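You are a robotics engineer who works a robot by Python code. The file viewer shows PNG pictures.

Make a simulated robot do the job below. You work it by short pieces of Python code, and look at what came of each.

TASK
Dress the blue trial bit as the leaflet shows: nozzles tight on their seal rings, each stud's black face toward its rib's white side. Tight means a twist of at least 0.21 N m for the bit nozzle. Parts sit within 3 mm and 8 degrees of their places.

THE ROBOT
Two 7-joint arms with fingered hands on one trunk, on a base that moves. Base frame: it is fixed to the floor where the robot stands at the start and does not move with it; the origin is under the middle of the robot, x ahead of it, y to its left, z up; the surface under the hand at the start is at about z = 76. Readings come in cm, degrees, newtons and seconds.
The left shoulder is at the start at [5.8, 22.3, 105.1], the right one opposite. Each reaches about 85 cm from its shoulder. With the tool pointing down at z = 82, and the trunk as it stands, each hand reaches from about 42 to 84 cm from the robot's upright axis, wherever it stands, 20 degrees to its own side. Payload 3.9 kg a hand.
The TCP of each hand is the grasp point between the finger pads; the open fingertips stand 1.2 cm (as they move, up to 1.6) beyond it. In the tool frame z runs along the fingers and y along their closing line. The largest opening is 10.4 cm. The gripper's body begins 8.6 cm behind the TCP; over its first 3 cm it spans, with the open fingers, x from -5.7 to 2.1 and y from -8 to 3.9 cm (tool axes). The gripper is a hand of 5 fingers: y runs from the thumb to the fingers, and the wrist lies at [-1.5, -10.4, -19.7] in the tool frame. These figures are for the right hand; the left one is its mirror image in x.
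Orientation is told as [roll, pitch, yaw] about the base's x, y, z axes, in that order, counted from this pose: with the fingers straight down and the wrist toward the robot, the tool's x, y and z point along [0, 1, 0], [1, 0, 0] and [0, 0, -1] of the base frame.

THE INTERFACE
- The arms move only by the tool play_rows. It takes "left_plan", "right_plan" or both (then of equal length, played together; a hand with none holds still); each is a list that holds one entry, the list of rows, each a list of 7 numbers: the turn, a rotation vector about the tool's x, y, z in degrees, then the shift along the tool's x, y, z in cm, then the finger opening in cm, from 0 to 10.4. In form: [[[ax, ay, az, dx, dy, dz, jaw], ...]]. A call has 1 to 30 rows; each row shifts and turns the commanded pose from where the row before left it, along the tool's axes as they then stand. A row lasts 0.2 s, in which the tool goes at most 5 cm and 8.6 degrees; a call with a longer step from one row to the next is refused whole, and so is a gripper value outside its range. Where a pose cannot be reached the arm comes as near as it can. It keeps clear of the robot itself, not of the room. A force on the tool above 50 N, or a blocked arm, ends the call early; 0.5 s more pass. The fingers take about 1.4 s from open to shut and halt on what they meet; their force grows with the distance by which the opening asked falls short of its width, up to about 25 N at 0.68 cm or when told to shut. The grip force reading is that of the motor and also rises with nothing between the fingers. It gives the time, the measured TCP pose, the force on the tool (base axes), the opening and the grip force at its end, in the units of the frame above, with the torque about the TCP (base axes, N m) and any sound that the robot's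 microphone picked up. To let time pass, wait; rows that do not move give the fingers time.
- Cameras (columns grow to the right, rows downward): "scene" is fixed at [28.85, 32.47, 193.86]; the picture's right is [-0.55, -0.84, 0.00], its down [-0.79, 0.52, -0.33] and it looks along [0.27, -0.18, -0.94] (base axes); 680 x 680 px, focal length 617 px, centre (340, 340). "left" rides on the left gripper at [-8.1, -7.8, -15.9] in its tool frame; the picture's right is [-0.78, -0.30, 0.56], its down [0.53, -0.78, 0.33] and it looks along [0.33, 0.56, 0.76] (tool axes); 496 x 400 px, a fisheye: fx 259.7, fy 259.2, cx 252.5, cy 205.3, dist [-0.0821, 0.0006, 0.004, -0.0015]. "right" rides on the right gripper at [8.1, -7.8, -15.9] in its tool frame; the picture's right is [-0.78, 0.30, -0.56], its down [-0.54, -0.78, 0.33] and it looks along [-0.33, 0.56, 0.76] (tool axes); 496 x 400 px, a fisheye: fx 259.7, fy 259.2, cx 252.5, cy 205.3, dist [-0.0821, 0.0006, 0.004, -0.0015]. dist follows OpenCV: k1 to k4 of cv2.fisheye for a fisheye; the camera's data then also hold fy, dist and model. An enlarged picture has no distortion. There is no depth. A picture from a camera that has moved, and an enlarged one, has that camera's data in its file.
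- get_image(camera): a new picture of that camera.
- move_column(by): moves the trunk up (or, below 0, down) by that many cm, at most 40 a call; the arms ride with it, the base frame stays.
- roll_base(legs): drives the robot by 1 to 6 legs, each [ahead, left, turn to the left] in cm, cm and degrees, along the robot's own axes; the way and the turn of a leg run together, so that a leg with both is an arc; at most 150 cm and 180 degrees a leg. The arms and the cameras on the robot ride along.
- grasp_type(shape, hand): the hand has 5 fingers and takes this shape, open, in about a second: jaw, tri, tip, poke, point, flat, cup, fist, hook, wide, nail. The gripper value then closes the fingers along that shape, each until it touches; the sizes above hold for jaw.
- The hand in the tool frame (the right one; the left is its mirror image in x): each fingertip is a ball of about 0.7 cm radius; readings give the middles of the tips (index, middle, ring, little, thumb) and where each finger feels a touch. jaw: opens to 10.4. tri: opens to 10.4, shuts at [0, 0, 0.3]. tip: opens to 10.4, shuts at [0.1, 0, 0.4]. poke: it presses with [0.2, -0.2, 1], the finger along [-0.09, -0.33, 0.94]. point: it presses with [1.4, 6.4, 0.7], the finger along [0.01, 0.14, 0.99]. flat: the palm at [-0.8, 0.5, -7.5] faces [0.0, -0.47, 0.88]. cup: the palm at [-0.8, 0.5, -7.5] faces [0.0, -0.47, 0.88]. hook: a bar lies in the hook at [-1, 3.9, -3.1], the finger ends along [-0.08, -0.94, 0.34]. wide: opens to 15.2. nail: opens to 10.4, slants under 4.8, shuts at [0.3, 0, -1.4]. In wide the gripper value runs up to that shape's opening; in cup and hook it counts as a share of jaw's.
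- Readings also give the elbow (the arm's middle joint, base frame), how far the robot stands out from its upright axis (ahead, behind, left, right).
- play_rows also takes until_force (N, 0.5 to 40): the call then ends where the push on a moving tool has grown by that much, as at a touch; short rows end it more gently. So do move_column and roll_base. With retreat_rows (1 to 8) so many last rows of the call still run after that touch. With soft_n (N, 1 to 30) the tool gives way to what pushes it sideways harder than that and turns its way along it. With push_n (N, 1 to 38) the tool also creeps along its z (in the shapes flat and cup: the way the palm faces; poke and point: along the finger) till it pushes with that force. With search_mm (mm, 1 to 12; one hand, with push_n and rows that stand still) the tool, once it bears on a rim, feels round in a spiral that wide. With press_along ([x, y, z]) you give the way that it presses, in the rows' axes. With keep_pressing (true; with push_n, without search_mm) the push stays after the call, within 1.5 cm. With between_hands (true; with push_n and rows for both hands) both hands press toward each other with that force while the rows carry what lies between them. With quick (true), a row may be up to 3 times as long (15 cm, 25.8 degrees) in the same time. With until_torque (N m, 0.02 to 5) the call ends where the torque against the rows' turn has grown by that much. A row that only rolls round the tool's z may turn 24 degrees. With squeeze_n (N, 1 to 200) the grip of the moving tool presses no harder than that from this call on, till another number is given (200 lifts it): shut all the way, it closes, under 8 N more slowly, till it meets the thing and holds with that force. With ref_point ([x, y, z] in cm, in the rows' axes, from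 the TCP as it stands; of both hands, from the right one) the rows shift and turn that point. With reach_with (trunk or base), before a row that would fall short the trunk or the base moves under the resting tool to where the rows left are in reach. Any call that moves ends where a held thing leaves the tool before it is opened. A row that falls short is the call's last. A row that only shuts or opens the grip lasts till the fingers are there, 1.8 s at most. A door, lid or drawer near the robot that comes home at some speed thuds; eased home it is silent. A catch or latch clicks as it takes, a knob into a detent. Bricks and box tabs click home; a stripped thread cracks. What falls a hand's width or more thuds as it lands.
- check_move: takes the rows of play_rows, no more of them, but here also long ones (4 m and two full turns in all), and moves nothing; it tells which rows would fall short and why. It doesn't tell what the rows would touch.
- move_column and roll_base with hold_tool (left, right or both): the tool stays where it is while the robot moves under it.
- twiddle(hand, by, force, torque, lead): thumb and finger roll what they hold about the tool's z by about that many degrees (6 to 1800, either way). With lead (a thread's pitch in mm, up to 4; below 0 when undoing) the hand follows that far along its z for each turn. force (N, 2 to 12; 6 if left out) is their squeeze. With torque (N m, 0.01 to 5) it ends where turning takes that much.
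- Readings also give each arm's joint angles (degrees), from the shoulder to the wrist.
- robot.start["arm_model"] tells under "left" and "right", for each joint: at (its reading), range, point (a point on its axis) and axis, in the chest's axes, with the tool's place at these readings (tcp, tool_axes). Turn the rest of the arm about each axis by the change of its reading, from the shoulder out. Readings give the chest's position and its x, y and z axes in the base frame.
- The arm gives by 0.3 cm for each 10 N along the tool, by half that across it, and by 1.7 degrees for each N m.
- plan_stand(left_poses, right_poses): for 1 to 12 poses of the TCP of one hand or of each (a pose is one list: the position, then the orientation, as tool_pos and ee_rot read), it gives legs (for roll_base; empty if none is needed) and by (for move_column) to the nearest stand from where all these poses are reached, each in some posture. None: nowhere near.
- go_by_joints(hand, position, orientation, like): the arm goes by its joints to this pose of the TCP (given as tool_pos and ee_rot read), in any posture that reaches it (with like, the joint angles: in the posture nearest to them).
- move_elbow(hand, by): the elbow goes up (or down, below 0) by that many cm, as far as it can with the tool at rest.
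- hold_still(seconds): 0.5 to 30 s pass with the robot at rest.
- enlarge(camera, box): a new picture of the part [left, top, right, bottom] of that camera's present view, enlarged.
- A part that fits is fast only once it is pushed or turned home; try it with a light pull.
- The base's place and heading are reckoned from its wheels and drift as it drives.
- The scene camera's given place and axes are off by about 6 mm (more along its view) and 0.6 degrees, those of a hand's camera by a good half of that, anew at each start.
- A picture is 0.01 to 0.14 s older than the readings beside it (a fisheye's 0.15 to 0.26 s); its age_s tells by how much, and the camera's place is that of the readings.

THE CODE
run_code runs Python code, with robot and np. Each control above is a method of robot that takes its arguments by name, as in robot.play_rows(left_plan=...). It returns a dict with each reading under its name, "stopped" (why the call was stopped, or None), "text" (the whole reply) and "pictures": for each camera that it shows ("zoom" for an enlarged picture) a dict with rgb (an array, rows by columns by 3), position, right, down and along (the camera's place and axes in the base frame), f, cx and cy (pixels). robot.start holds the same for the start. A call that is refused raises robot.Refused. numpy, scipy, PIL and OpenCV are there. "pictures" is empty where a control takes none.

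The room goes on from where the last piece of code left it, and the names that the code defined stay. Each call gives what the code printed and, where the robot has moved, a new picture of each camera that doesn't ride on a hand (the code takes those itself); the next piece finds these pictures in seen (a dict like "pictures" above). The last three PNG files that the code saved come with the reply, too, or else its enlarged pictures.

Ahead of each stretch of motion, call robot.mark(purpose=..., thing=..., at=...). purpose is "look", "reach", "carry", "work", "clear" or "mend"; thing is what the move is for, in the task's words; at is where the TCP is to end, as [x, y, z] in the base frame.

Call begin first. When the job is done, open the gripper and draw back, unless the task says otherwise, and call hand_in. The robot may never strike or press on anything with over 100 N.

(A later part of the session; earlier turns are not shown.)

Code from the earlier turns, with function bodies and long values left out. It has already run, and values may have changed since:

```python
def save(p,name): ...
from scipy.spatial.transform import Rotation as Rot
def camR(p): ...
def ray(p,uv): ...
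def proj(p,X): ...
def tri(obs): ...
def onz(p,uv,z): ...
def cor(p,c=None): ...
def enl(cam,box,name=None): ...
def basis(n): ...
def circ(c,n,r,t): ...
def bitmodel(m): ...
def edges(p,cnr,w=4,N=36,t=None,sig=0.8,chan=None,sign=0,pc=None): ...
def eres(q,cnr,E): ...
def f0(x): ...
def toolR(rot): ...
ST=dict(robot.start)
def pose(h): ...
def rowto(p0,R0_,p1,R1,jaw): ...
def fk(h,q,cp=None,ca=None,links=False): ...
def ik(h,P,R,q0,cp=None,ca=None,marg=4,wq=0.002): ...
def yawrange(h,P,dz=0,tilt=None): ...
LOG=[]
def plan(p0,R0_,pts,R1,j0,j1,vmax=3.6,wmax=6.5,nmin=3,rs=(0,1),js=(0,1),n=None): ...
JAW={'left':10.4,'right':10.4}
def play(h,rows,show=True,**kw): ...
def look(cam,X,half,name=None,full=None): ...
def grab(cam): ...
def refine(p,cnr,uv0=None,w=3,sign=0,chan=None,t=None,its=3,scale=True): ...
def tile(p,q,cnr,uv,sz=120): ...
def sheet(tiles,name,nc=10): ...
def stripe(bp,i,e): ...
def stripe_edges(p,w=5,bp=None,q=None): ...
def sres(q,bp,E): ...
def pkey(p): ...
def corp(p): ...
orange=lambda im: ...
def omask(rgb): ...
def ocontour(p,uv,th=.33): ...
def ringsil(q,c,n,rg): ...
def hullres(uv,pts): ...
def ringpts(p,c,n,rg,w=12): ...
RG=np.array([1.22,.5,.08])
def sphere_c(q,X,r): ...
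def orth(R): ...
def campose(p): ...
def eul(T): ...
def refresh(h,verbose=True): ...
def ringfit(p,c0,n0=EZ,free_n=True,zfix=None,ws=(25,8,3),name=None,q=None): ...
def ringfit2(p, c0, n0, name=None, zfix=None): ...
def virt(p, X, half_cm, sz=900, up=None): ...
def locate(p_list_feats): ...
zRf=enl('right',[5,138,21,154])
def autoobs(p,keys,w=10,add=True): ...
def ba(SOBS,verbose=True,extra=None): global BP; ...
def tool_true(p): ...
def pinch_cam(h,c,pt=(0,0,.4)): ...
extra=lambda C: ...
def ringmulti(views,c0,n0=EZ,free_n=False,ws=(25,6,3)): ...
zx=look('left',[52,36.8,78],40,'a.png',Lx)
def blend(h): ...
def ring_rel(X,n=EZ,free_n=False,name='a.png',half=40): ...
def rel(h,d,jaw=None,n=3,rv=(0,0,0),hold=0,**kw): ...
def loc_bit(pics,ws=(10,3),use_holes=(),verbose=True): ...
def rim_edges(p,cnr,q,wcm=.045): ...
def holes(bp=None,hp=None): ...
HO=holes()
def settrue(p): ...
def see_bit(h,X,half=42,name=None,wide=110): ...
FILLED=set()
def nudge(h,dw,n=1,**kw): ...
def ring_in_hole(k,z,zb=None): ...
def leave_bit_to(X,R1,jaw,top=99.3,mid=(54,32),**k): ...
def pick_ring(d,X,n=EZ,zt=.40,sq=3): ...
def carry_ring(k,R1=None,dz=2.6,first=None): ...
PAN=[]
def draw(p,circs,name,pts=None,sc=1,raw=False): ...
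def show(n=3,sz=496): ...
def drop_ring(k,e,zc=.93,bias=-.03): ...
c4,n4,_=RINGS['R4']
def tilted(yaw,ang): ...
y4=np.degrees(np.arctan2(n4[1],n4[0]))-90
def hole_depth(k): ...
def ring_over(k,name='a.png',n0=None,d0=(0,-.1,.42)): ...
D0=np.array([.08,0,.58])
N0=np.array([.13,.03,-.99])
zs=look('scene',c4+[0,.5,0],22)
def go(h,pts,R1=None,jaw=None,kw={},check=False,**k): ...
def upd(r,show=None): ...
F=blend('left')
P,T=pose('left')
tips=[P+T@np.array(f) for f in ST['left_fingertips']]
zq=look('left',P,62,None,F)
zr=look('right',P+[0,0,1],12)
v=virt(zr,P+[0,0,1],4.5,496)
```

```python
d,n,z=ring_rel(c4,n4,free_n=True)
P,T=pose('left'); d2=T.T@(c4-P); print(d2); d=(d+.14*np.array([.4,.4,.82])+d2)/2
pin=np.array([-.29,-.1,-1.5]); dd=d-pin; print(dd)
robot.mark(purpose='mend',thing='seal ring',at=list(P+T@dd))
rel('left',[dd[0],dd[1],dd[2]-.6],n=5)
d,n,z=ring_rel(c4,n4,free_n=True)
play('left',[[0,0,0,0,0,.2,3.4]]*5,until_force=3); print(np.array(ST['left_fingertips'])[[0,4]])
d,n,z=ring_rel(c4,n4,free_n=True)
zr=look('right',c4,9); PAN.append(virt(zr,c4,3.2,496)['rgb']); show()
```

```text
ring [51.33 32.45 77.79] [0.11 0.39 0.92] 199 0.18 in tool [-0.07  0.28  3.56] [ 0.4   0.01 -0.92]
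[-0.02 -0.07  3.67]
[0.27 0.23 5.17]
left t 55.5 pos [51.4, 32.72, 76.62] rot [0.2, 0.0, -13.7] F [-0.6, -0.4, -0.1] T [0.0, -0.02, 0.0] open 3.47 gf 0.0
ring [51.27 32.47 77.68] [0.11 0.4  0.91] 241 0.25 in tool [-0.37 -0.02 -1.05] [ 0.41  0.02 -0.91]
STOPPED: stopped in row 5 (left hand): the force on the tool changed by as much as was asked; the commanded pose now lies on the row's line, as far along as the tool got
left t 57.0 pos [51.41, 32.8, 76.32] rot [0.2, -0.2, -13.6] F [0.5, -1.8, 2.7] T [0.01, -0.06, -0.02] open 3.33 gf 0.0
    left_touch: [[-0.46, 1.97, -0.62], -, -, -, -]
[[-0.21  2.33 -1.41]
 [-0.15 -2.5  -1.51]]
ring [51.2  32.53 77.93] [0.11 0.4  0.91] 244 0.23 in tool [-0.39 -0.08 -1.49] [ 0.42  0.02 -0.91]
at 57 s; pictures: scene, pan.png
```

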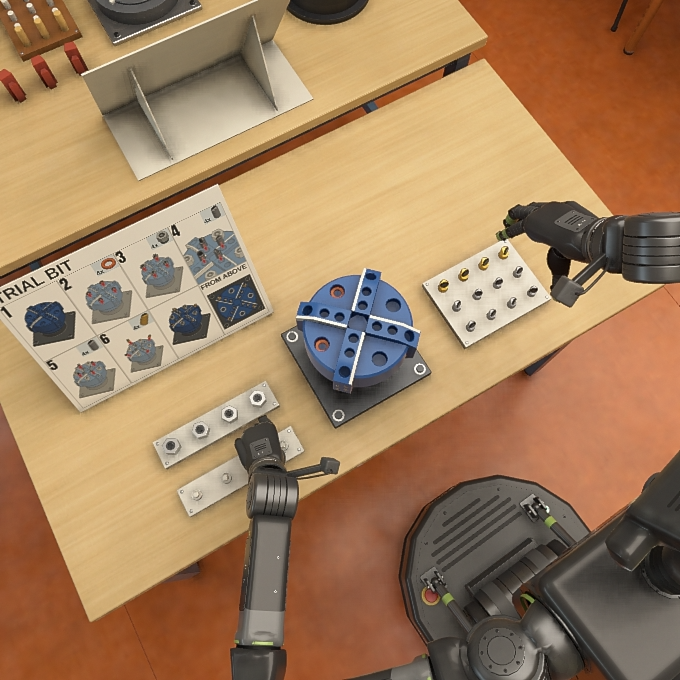

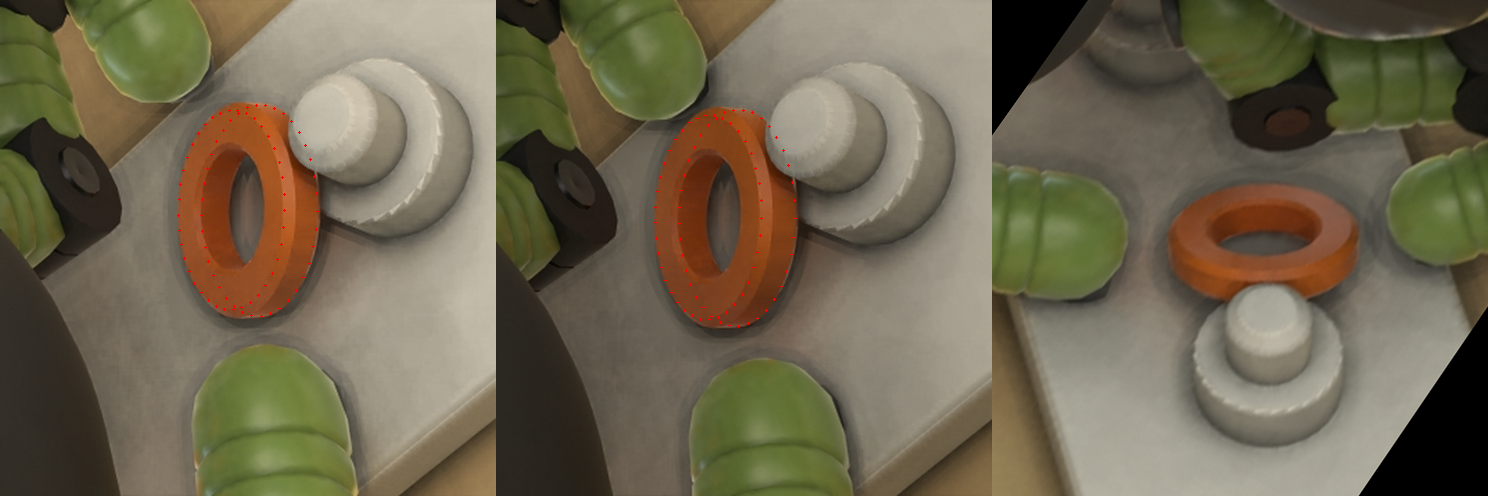

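```python
play('left',[[0,0,0,0,0,0,0]],squeeze_n=5,push_n=2); print(np.array(ST['left_fingertips'])[[0,4]])
d,n,z=ring_rel(c4+[.25,-.1,0],n4,free_n=True)
zr=look('right',c4,9); PAN.append(virt(zr,c4,3.2,496)['rgb']); show()
```

```text
left t 58.1 pos [51.37, 32.9, 76.34] rot [0.2, 0.0, -13.8] F [0.6, 0.5, 1.0] T [-0.01, -0.02, -0.02] open 2.13 gf 4.8
    left_touch: [[-0.32, 1.11, -1.38], -, -, -, [-0.2, -1.32, -1.37]]
[[-0.39  1.54 -1.45]
 [-0.27 -1.9  -1.55]]
ring [50.94 32.52 77.67] [0.05 0.39 0.92] 202 0.25 in tool [-0.36 -0.24 -1.39] [ 0.4  -0.04 -0.92]
at 58 s; pictures: scene, pan.png
```

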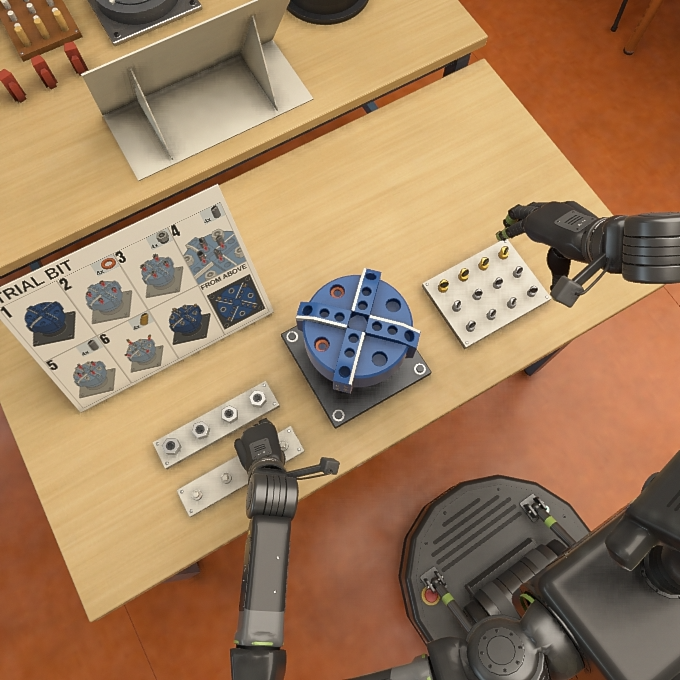

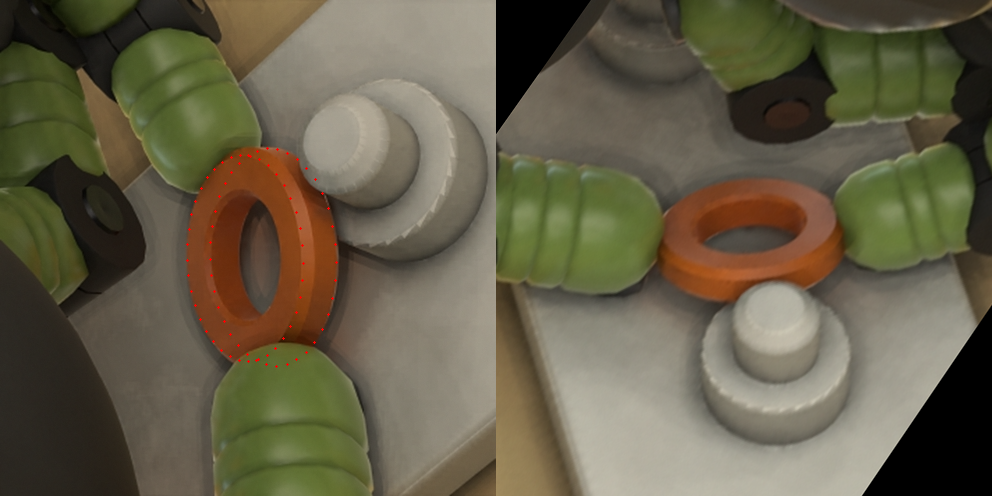

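```python
D0=np.array([-.33,-.2,-1.38]);N0=np.array([.4,-.03,-.92])
TC=tilted(0,21); P,T=pose('left'); X=HO['C'][0]-TC@D0
robot.mark(purpose='carry',thing='seal ring',at=list(X+[0,0,.95]))
go('left',[P+[0,.5,2.5],P+[0,.5,9],[49,31,96],[49,20,99.5],X+[0,0,7.5],X+[0,0,5],X+[0,0,2.8]],TC,check=True,rs=(.15,.9))
print(np.array(ST['left_fingertips'])[[0,4]])
e,n=ring_over('C'); zr=look('right',HO['C'][0]+[0,0,2],26); PAN.append(virt(zr,HO['C'][0]+[1,0,2],5,496)['rgb']); show()
```

```text
left t 62.6 pos [51.27, 10.52, 95.23] rot [21.0, -0.2, -0.3] F [0.2, 0.0, 0.5] T [-0.01, 0.03, -0.03] open 1.69 gf 3.2
    left_touch: [[-0.39, 1.01, -1.28], -, -, -, [-0.54, -1.35, -0.78]]
   rows 17 err [-0.09 -0.05  0.05] [-0.  -0.2 -0.3] q [117.9, 25.7, -92.9, 109.0, 66.4, -101.5, 71.5]
[[-0.24  1.37 -1.36]
 [-0.23 -1.82 -1.47]]
   loc [-0.04 -0.06  0.01 -0.01 -0.   -0.01] n [54, 9] 195 res 0.38
   true TCP [51.27 10.53 95.19] [20.9  -0.17 -0.24]
   ring n [-0.05  0.28  0.96] (86, np.float64(0.57)) tool [ 0.19  0.62 -0.17] [ 0.61 -0.05 -0.79] ring-hole [0.72 0.88 1.87]
at 63 s; pictures: scene, pan.png
```

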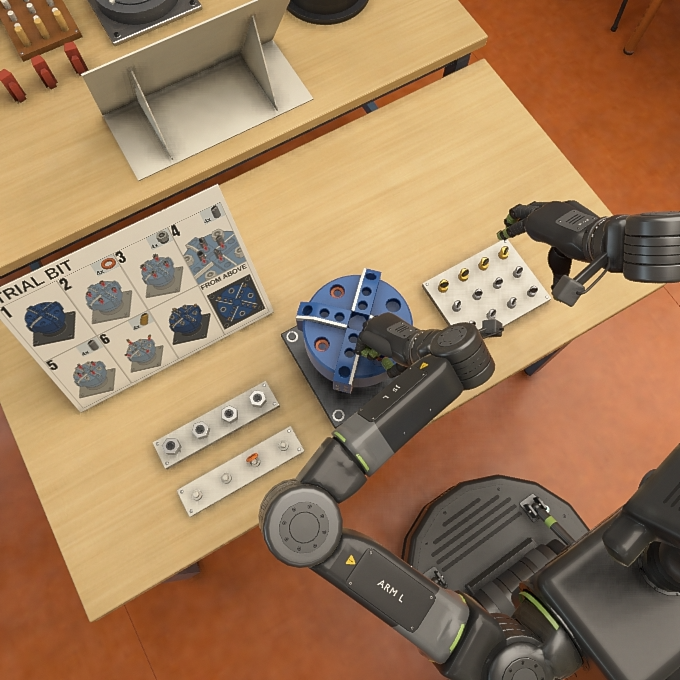

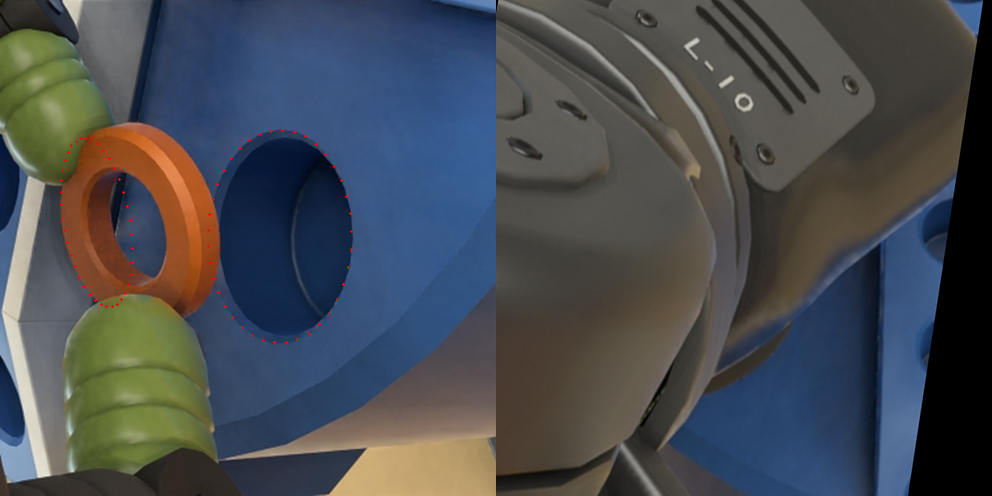

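```python
def ring_multi(z,name=None):
    q=corp(z); P,T=tool_true(z); best=None
    cs,m=ocontour(z,None); A=np.vstack(cs)[::8]
    for dz in (0,.3):
        for ny in (-.3,0,.3):
            for nx in (-.25,0,.25):
                try: o=ringfit(z,P+T@(D0+[0,0,dz]),T@(N0+[nx,ny,0]),q=q,ws=(30,10,3))
                except Exception: continue
                if o[2]<20 or np.linalg.norm(T.T@(o[0]-P)-D0)>.9: continue
                sc=np.exp(-(hullres(ringsil(q,o[0],o[1],RG),A)/.8)**2).sum()
                if best is None or sc>best[0]: best=(sc,o)
    return best[1]
def ring_over(k,name='a.png'):
    global D0,N0
    z,zb=see_bit('left',HO[k][0]+[0,0,1.]); P,T=pose('left')
    o=ring_multi(z); D0=T.T@(o[0]-P); N0=T.T@o[1]; print('   ring n',o[1],o[2:],'tool',D0,N0,'ring-hole',o[0]-HO[k][0])
    draw(corp(z),[HO[k],(o[0]+o[1]*.23,o[1],1.1),(o[0]+o[1]*.23,o[1],.78)],name,raw=True,sc=1); return o[0]-HO[k][0],o[1]
e,n=ring_over('C')
zs=look('scene',HO['C'][0]+e,20); draw(corp(zs),[HO['C'],(HO['C'][0]+e+n*.23,n,1.1)],'a.png',raw=True); show()
```

```text
loc [-0.03 -0.05  0.01 -0.01 -0.01 -0.  ] n [54, 9] 199 res 0.38
   true TCP [51.27 10.53 95.19] [20.91 -0.17 -0.24]
   ring n [-0.27  0.06  0.96] (185, np.float64(0.16)) tool [-0.64 -0.2  -1.15] [ 0.4  -0.26 -0.88] ring-hole [-0.09 -0.24  2.48]
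at 63 s; pictures: pan.png
```

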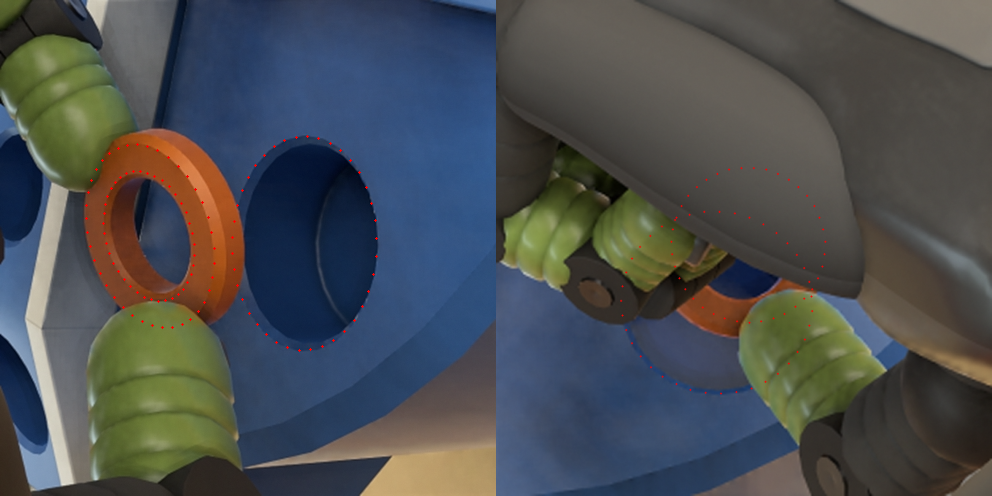

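```python
aim=np.array([0,0,.7])
nudge('left',aim-e,n=4,until_force=3)
e,n=ring_over('C'); show(); print(np.array(ST['left_fingertips'])[[0,4]])
```

```text
left t 63.9 pos [51.43, 10.8, 93.44] rot [21.0, -0.2, -0.3] F [0.1, 0.1, 0.3] T [-0.03, 0.0, 0.04] open 1.69 gf 3.2
    left_touch: [[-0.46, 1.14, -1.39], -, -, -, [-0.46, -1.27, -0.79]]
   loc [-0.05 -0.01  0.07 -0.13  0.   -0.06] n [40, 2] 154 res 0.38
   true TCP [51.35 10.79 93.59] [20.93 -0.19 -0.23]
   ring n [-0.27  0.05  0.96] (172, np.float64(0.17)) tool [-0.59 -0.13 -1.05] [ 0.39 -0.26 -0.88] ring-hole [0.05 0.1  0.81]
[[-0.24  1.37 -1.36]
 [-0.23 -1.82 -1.47]]
at 64 s; pictures: scene, pan.png
```

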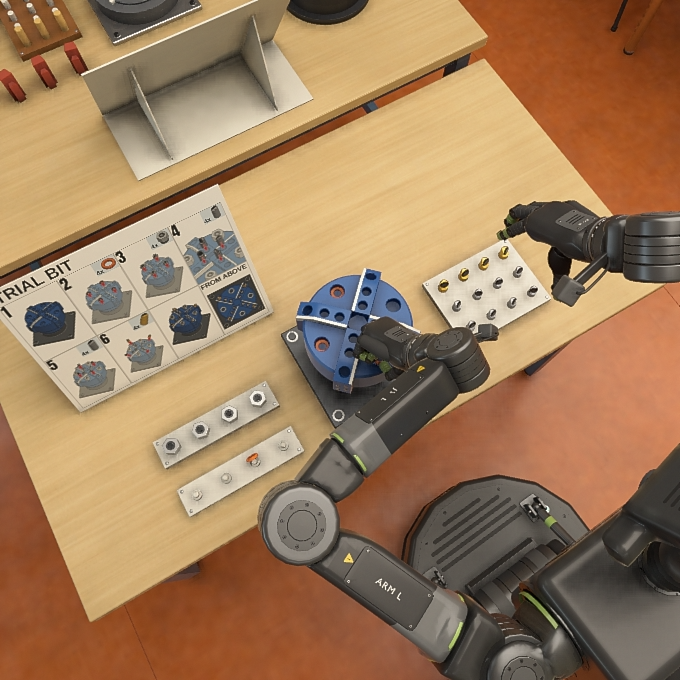

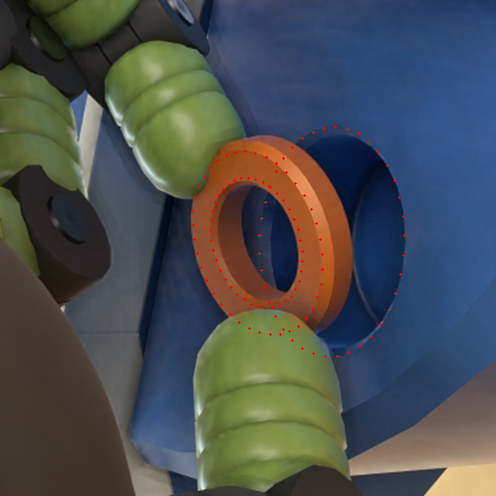

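```python
nudge('left',[0,-.05,-.2],n=1)
robot.mark(purpose='clear',thing='seal ring',at=list(pose('left')[0]))
play('left',[[0,0,0,0,0,0,j] for j in (1.9,2.3,2.7,3.0)])
z=look('left',HO['C'][0],42); PAN.append(z['rgb']); zs=look('scene',HO['C'][0],20); PAN.append(zs['rgb']); show()
```

```text
left t 64.4 pos [51.42, 10.83, 93.16] rot [21.0, -0.2, -0.3] F [-0.5, -1.0, 0.8] T [-0.04, -0.04, -0.01] open 1.69 gf 3.1
    left_touch: [[-0.44, 1.0, -1.29], -, -, -, [-0.48, -1.27, -0.77]]
left t 66.5 pos [51.17, 10.51, 93.4] rot [21.1, -0.2, -0.7] F [-7.8, -3.1, 1.0] T [0.02, -0.14, -0.18] open 3.0 gf 0.1
    left_mean force: [-3.63, -1.53, 0.35] | left_touch: [[0.28, 4.31, -1.6], -, -, -, -]
at 67 s; pictures: scene, pan.png
```

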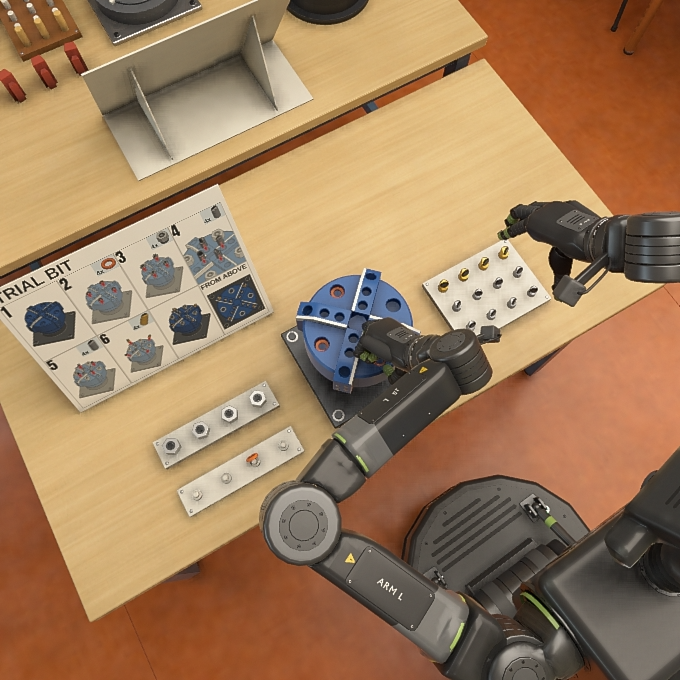

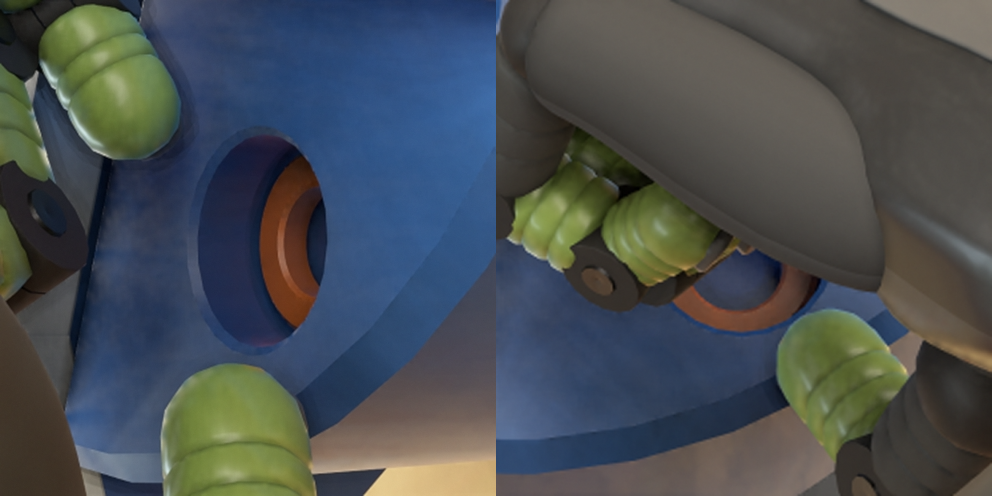

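```python
FILLED.add('C')
zs3=look('scene',[52.3,36.8,78.1],18); zr3=look('right',[52.3,36.8,78.1],8)
o=ringmulti([zs3,zx,zRf],[52.25,36.8,78.1],[.87,0,.5],True); print(o); c3,n3=o[:2]
for z in (zs3,zx): draw(corp(z),[(c3+n3*.23,n3,1.1),(c3-n3*.23,n3,1.1)],'a.png',raw=True)
PAN.append(zr3['rgb']); show()
y3=np.degrees(np.arctan2(n3[1],n3[0]))-90; T3=tilted(y3,-27); print(y3,np.degrees(np.arccos(n3[2])),-T3[:,2])
p,R=pose('left'); TB=tilted(-90,28)
p1=np.array([50,25,100.]);p2=c3-T3[:,2]*.4;p3=HO['B'][0]+[0,0,8];p4=HO['B'][0]+[0,0,1.3]
Rm=tilted(-45,0)
print(robot.check_move(left_plan=[[rowto(p,R,p1,Rm,3),rowto(p1,Rm,p2,T3,3),rowto(p2,T3,p1,tilted(-90,0),3),rowto(p1,tilted(-90,0),p3,TB,3),rowto(p3,TB,p4,TB,3)]])['text'])
```

```text
(array([52.  , 36.79, 78.15]), array([ 0.9 , -0.02,  0.43]), np.float64(0.15))
-91.55101228122054 64.57231851079119 [ 0.45 -0.01  0.89]
every row is in reach
left fingertips at the last pose, as now bent (base frame): [[57.4, 0.2, 95.8], [56.8, 2.8, 99.2], [57.8, 3.0, 100.9], [58.6, 3.1, 102.0], [57.4, 4.7, 95.8]]
at 67 s; pictures: scene, pan.png
```

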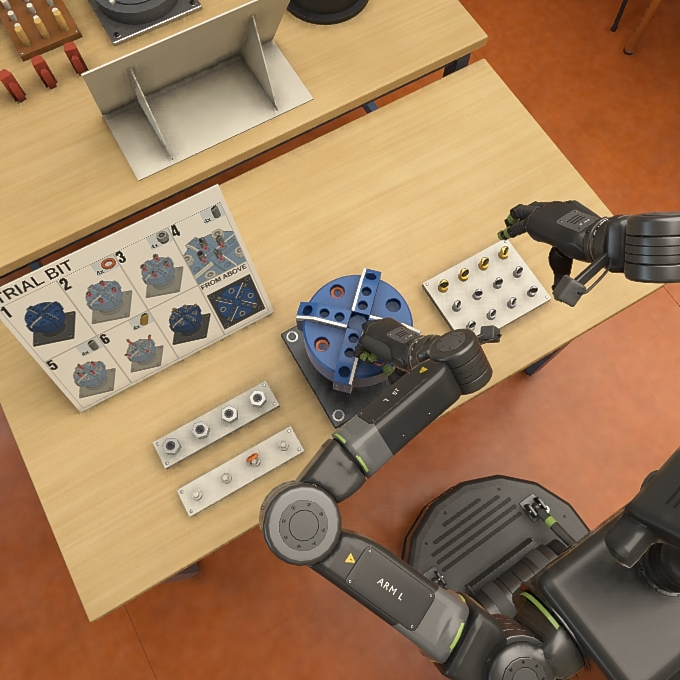

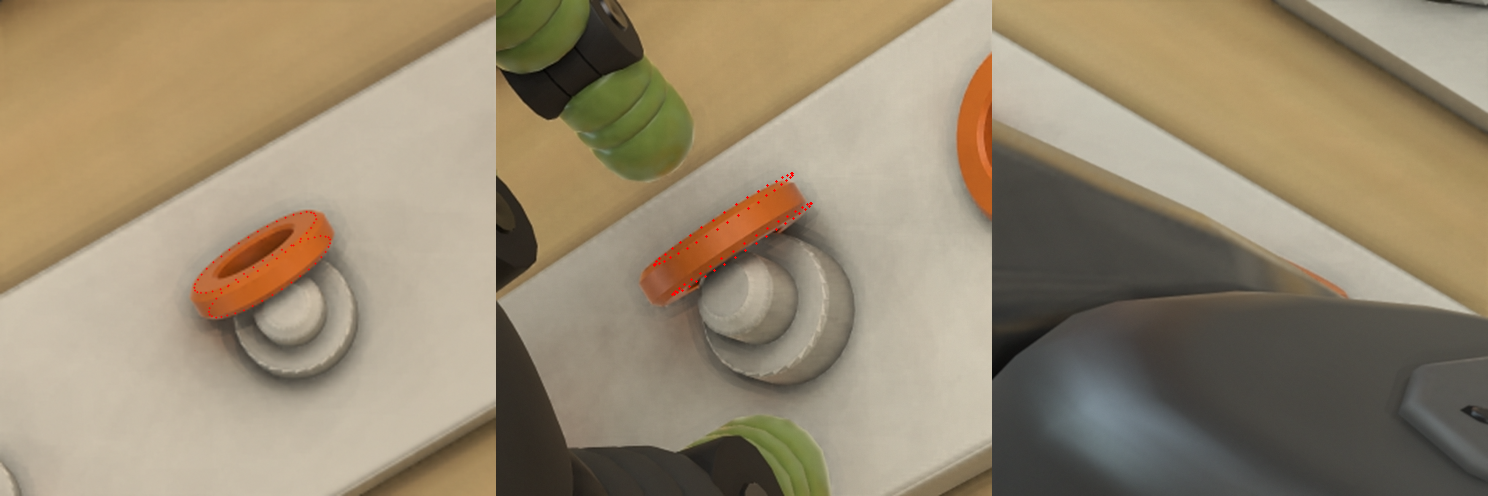

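```python
P,T=pose('left'); X=c3-T3[:,2]*4.2
robot.mark(purpose='mend',thing='seal ring',at=list(c3-T3[:,2]*.4))
ST['left_tool_pos']=np.array([51.37,10.76,93.35])
go('left',[P+[-.8,-.3,2],P+[-2,2,7],[47,24,100],[51,35,94],X-T3[:,2]*4,X],T3,check=True,rs=(.08,.95),wmax=7.5)
upd(robot.grasp_type(shape='tip',hand='left'),'left'); JAW['left']=10.4
F=blend('left'); z=look('left',c3,36,None,F); D0=pose('left')[1].T@(c3-pose('left')[0]); N0=pose('left')[1].T@n3
o=ring_multi(z); P,T=campose(z); print(o,T.T@(o[0]-P),D0); draw(z,[(o[0]+o[1]*.23,o[1],1.1)],'a.png'); PAN.append(F['rgb'][:,48:448]); show()
```

```text
left hand would fall short: row 19 (row 19: joint 6 at its end (1 is at the shoulder); short by 1.2 cm and 3.0 degrees; the last pose is in reach with the trunk moved by -15.0 cm; with reach_with the robot looks for a place from which the rows are in reach)
left fingertips at the last pose, as now bent (base frame): [[54.1, 34.5, 83.1], [56.6, 37.1, 85.5], [58.5, 37.3, 85.7], [59.8, 37.4, 85.7], [54.2, 39.0, 83.1]]
Traceback (most recent call last):
  File "code53", line 5, in <module>
    go('left',[P+[-.8,-.3,2],P+[-2,2,7],[47,24,100],[51,35,94],X-T3[:,2]*4,X],T3,check=True,rs=(.08,.95),wmax=7.5)
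    ~~^^^^^^^^^^^^^^^^^^^^^^^^^^^^^^^^^^^^^^^^^^^^^^^^^^^^^^^^^^^^^^^^^^^^^^^^^^^^^^^^^^^^^^^^^^^^^^^^^^^^^^^^^^^^
  File "code45", line 7, in go
    if 'every row is in reach' not in c['text']: print(c['text']); raise Exception('reach')
                                                                   ^^^^^^^^^^^^^^^^^^^^^^^^
Exception: reach
at 67 s; pictures: scene
```

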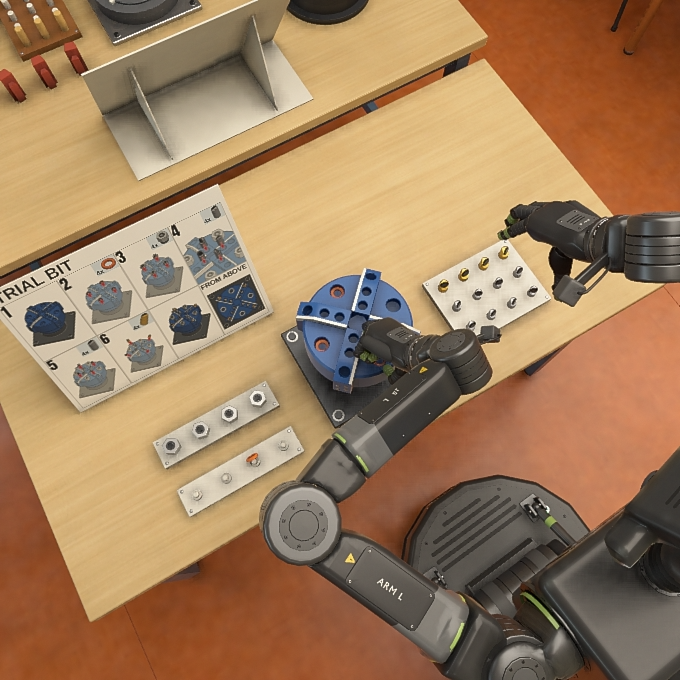

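```python
T3=tilted(y3,-20); X=c3-T3[:,2]*4.0
go('left',[P+[-.8,-.3,2],P+[-2,2,7],[47,24,100],[51,35,94],X-T3[:,2]*4,X],T3,check=True,rs=(.08,1),wmax=7.5)
upd(robot.grasp_type(shape='tip',hand='left'),'left'); JAW['left']=10.4
F=blend('left'); z=look('left',c3,36,None,F); D0=pose('left')[1].T@(c3-pose('left')[0]); N0=pose('left')[1].T@n3
o=ring_multi(z); P,T=campose(z); print(o,T.T@(o[0]-P),D0); draw(z,[(o[0]+o[1]*.23,o[1],1.1)],'a.png'); PAN.append(F['rgb'][:,48:448]); show()
```

```text
left t 71.7 pos [53.07, 36.81, 81.71] rot [-20.1, -0.3, -90.9] F [0.7, -0.9, 0.7] T [-0.02, 0.03, 0.03] open 3.31 gf 0.1
   rows 21 err [-0.3   0.06 -0.2 ] [-0.3   0.11  0.65] q [90.6, 41.6, -80.1, 37.1, 119.8, -107.1, -84.1]
left t 72.6 pos [53.08, 36.82, 81.73] rot [-20.0, -0.3, -90.7] F [-0.1, -0.2, 0.5] T [0.02, 0.0, 0.01] open 9.68 gf 0.0
(array([51.93, 36.71, 78.2 ]), array([ 0.91, -0.02,  0.42]), 219, np.float64(0.22)) [0.35 0.05 3.72] [ 0.32 -0.    3.73]
at 73 s; pictures: scene, pan.png
```

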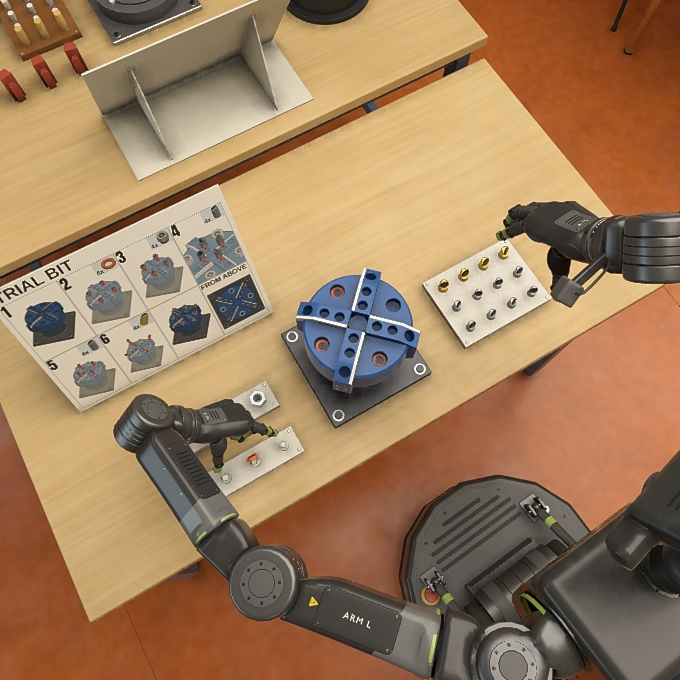

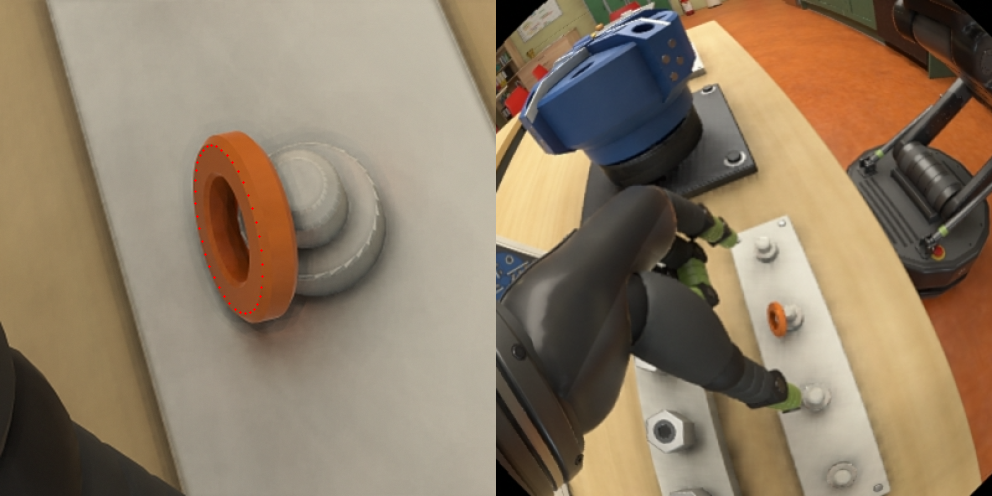

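```python
dd=np.array([.35,.08,3.73-.37])
rows=[[0,0,0,dd[0]*a,dd[1]*a,dz,j] for a,dz,j in zip([.1,.2,.25,.25,.2,0,0,0,0],[.1,.15,.2,.3,.4,.55,.7,.6,dd[2]-3.0],[8.9,7.4,5.9,4.6,3.7,3.4,3.3,3.2,3.2])]
play('left',[[float(x) for x in r] for r in rows]); print(np.array(ST['left_fingertips'])[[0,4]])
F=blend('left'); z=look('left',c3,36,None,F); D0=np.array([0,0,.37])
o=ring_multi(z); P,T=campose(z); print(o,T.T@(o[0]-P),T.T@o[1]); draw(z,[(o[0]+o[1]*.23,o[1],1.1)],'a.png')
zs=look('scene',c3,20); P,T=pose('left'); tips=[P+T@np.array(ST['left_fingertips'][i]) for i in (0,4)]; q=corp(zs); draw(q,[sphere_c(q,X,.7) for X in tips],'a.png',raw=True)
zr=look('right',c3,8); v=virt(zr,c3,3,496); draw(v,[sphere_c(v,X,.7) for X in tips],'a.png',raw=True); show()
```

```text
left t 74.9 pos [52.37, 36.56, 78.47] rot [-20.0, -0.3, -90.7] F [0.4, -0.1, 0.4] T [-0.04, 0.01, 0.02] open 3.2 gf 0.1
[[-0.04  2.13  0.34]
 [-0.04 -2.25  0.25]]
(array([52.05, 36.77, 77.99]), array([ 0.9 , -0.01,  0.43]), 235, np.float64(0.35)) [0.03 0.   0.55] [ 0.7   0.   -0.71]
at 75 s; pictures: scene, pan.png
```

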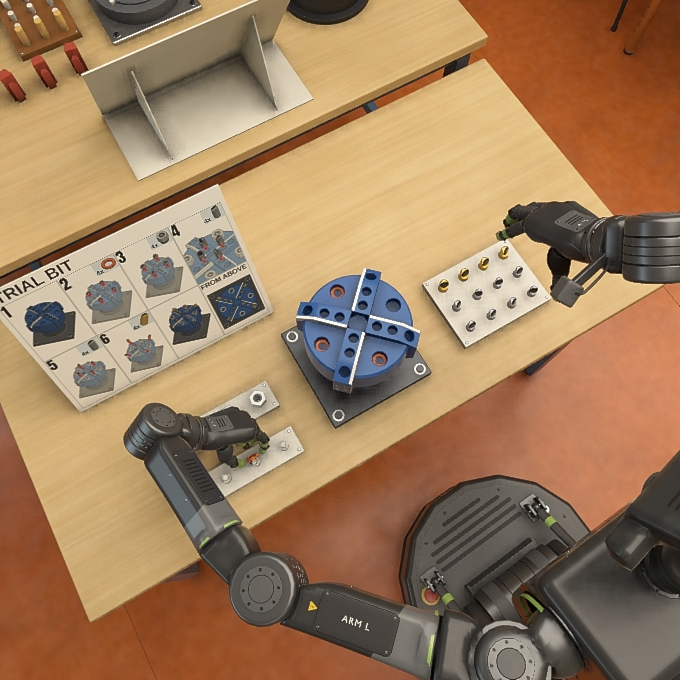

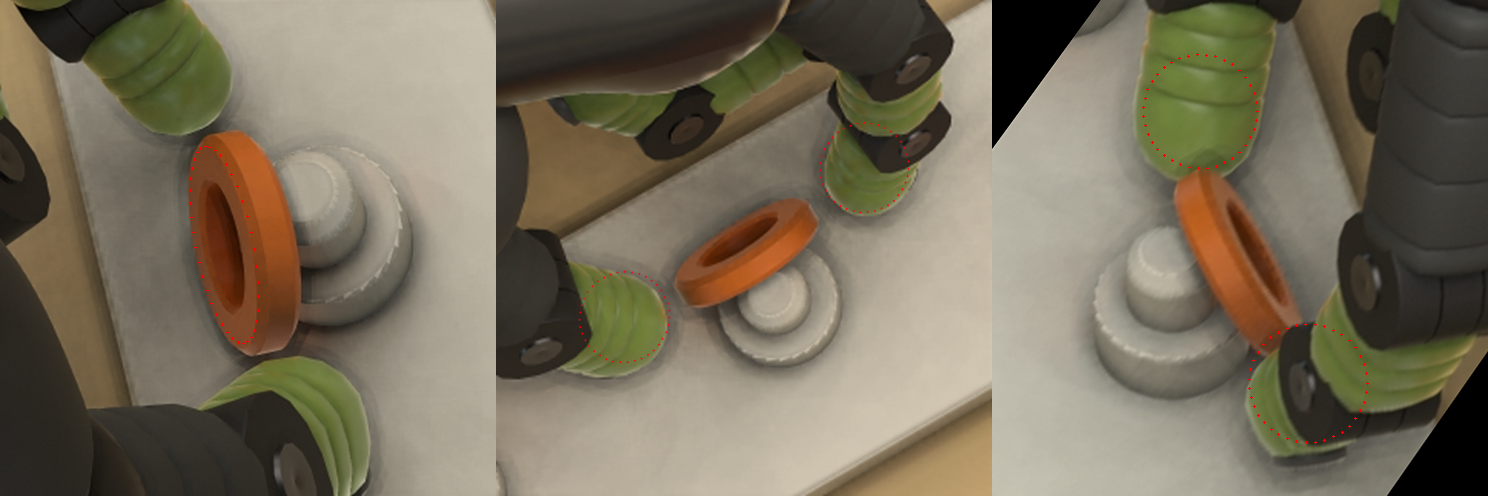

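```python
play('left',[[0,0,0,-.07,0,.08,3.2],[0,0,0,0,0,0,0]],squeeze_n=4); print(np.array(ST['left_fingertips'])[[0,4]])
F=blend('left'); z=look('left',c3,36,None,F); N0=np.array([.7,0,-.71])
o=ring_multi(z); P,T=campose(z); print(o,T.T@(o[0]-P),T.T@o[1]); draw(z,[(o[0]+o[1]*.23,o[1],1.1)],'a.png')
PAN.append(look('scene',c3,20)['rgb']); PAN.append(virt(look('right',c3,8),c3,3,496)['rgb']); show()
```

```text
left t 76.6 pos [52.12, 36.61, 78.49] rot [-20.0, -0.3, -90.7] F [0.5, 0.1, -0.4] T [-0.01, 0.0, -0.02] open 2.15 gf 3.8
    left_touch: [[-0.12, 1.22, 0.25], -, -, -, [0.1, -1.2, 0.26]]
[[-0.05  1.77  0.32]
 [-0.03 -1.85  0.32]]
(array([52.06, 36.76, 78.41]), array([ 0.9 , -0.03,  0.43]), 167, np.float64(0.16)) [-0.04 -0.13  0.05] [ 0.7   0.01 -0.72]
at 77 s; pictures: scene, pan.png
```

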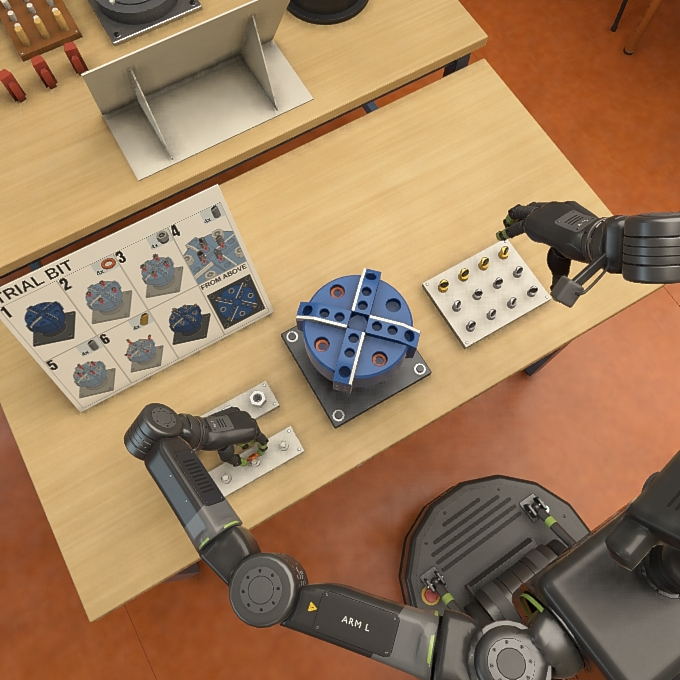

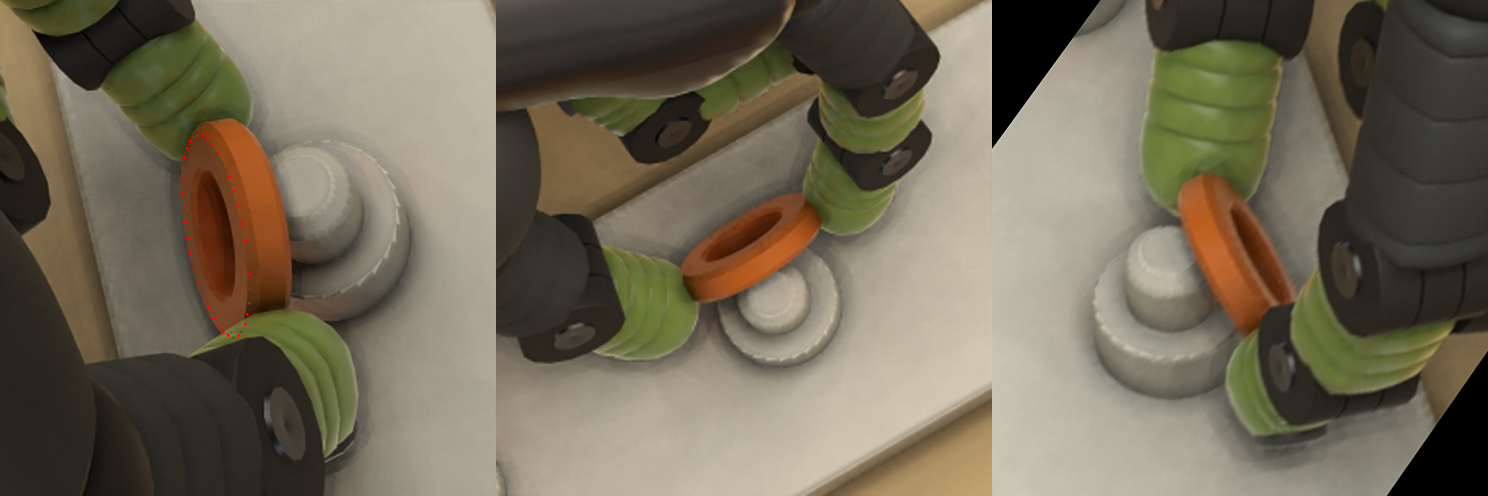

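```python
D0=np.array([0,-.08,.2]); TB=tilted(-110,36); P,T=pose('left'); X=HO['B'][0]-TB@D0
robot.mark(purpose='carry',thing='seal ring',at=list(X+[0,0,.95]))
go('left',[P+[.6,0,2.5],P+[0,0,9],[52,32,98],[54,18,102],X+[0,0,7.5],X+[0,0,5],X+[0,0,2.7]],TB,check=True,rs=(.02,.85))
print(np.array(ST['left_fingertips'])[[0,4]])
e,n=ring_over('B'); PAN.append(look('scene',HO['B'][0]+[0,0,2],32)['rgb']); PAN.append(virt(look('right',HO['B'][0]+[0,0,2],30),HO['B'][0]+[0,0,2],5,496)['rgb']); show()
```

```text
left t 81.9 pos [57.73, 1.95, 96.09] rot [35.7, 0.0, -110.2] F [-0.3, -0.5, 0.2] T [-0.04, 0.02, -0.03] open 2.15 gf 4.5
    left_touch: [[-0.04, 1.34, 0.31], -, -, -, [0.09, -1.17, 0.31]]
   rows 22 err [-0.   -0.12 -0.32] [ 0.1   0.28 -0.2 ] q [97.8, 33.6, -73.5, 91.2, 102.4, -57.7, -67.3]
[[-0.05  1.77  0.32]
 [-0.03 -1.85  0.32]]
   loc [ 0.16  0.17  0.08 -0.04 -0.16 -0.16] n [59, 0] 210 res 0.52
   true TCP [57.56  2.1  96.26] [  35.75    0.01 -110.1 ]
   ring n [ 0.14 -0.06  0.99] (149, np.float64(0.13)) tool [0.13 0.02 0.35] [ 0.7   0.   -0.72] ring-hole [-0.02 -0.13  2.51]
at 82 s; pictures: scene, pan.png
```

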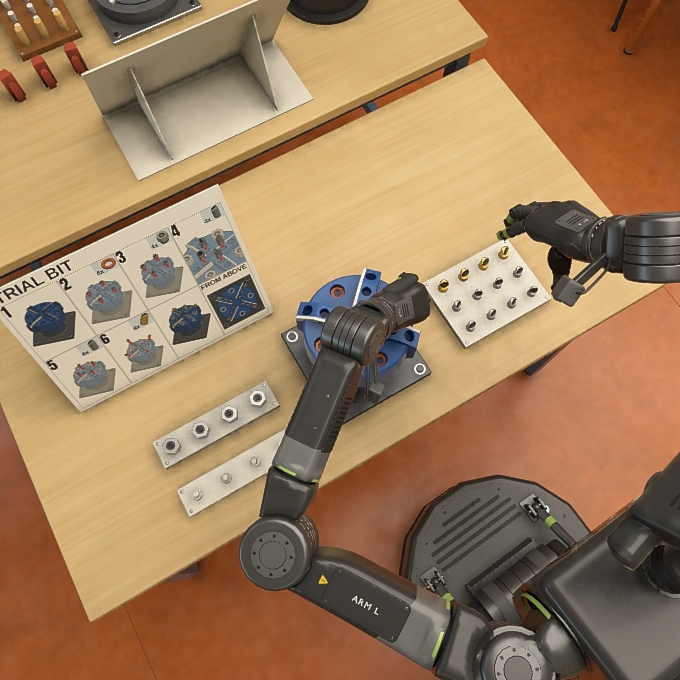

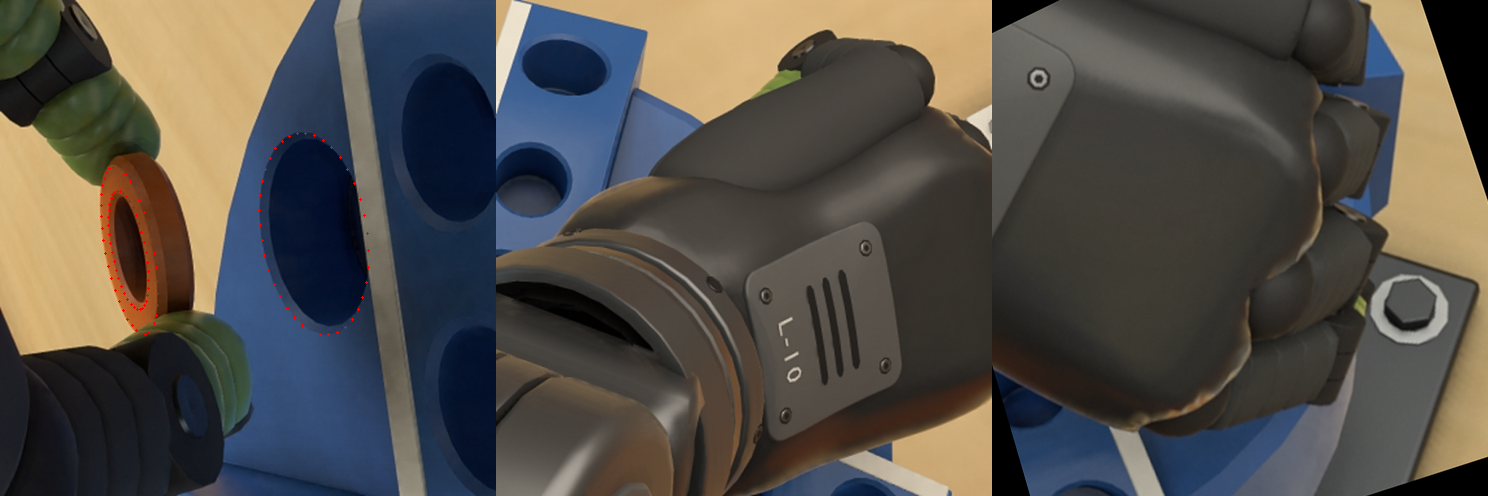

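```python
def ring_fix(e):
    # slide the single-view estimate along its ray so that it agrees with the finger touches
    T=pose('left')[1]; ry=np.array([.42,.40,.81]); lam=ry@(np.array([.02,-.02,.28])-D0); print('   lam',round(lam,2),'->',e+T@ry*lam); return e+T@ry*lam
e=ring_fix(e)
nudge('left',np.array([0,0,1.0])-e,n=4,until_force=2.5)
e,n=ring_over('B'); e=ring_fix(e); show()
```

```text
lam -0.12 -> [-0.1  -0.05  2.56]
left t 83.2 pos [58.02, 2.09, 94.75] rot [35.8, 0.0, -110.2] F [-0.7, -0.4, -0.5] T [0.03, -0.03, -0.03] open 2.15 gf 3.9
    left_touch: [[-0.15, 1.33, 0.31], -, -, -, [0.2, -1.21, 0.41]]
   loc [ 0.05  0.14  0.04  0.12 -0.01 -0.01] n [49, 0] 169 res 0.52
   true TCP [57.69  2.17 94.8 ] [  35.79   -0.07 -110.1 ]
   ring n [ 0.14 -0.07  0.99] (124, np.float64(0.16)) tool [0.25 0.14 0.55] [ 0.7   0.02 -0.71] ring-hole [ 0.26 -0.25  0.95]
   lam -0.38 -> [ 0.02 -0.    1.11]
at 83 s; pictures: scene, pan.png
```

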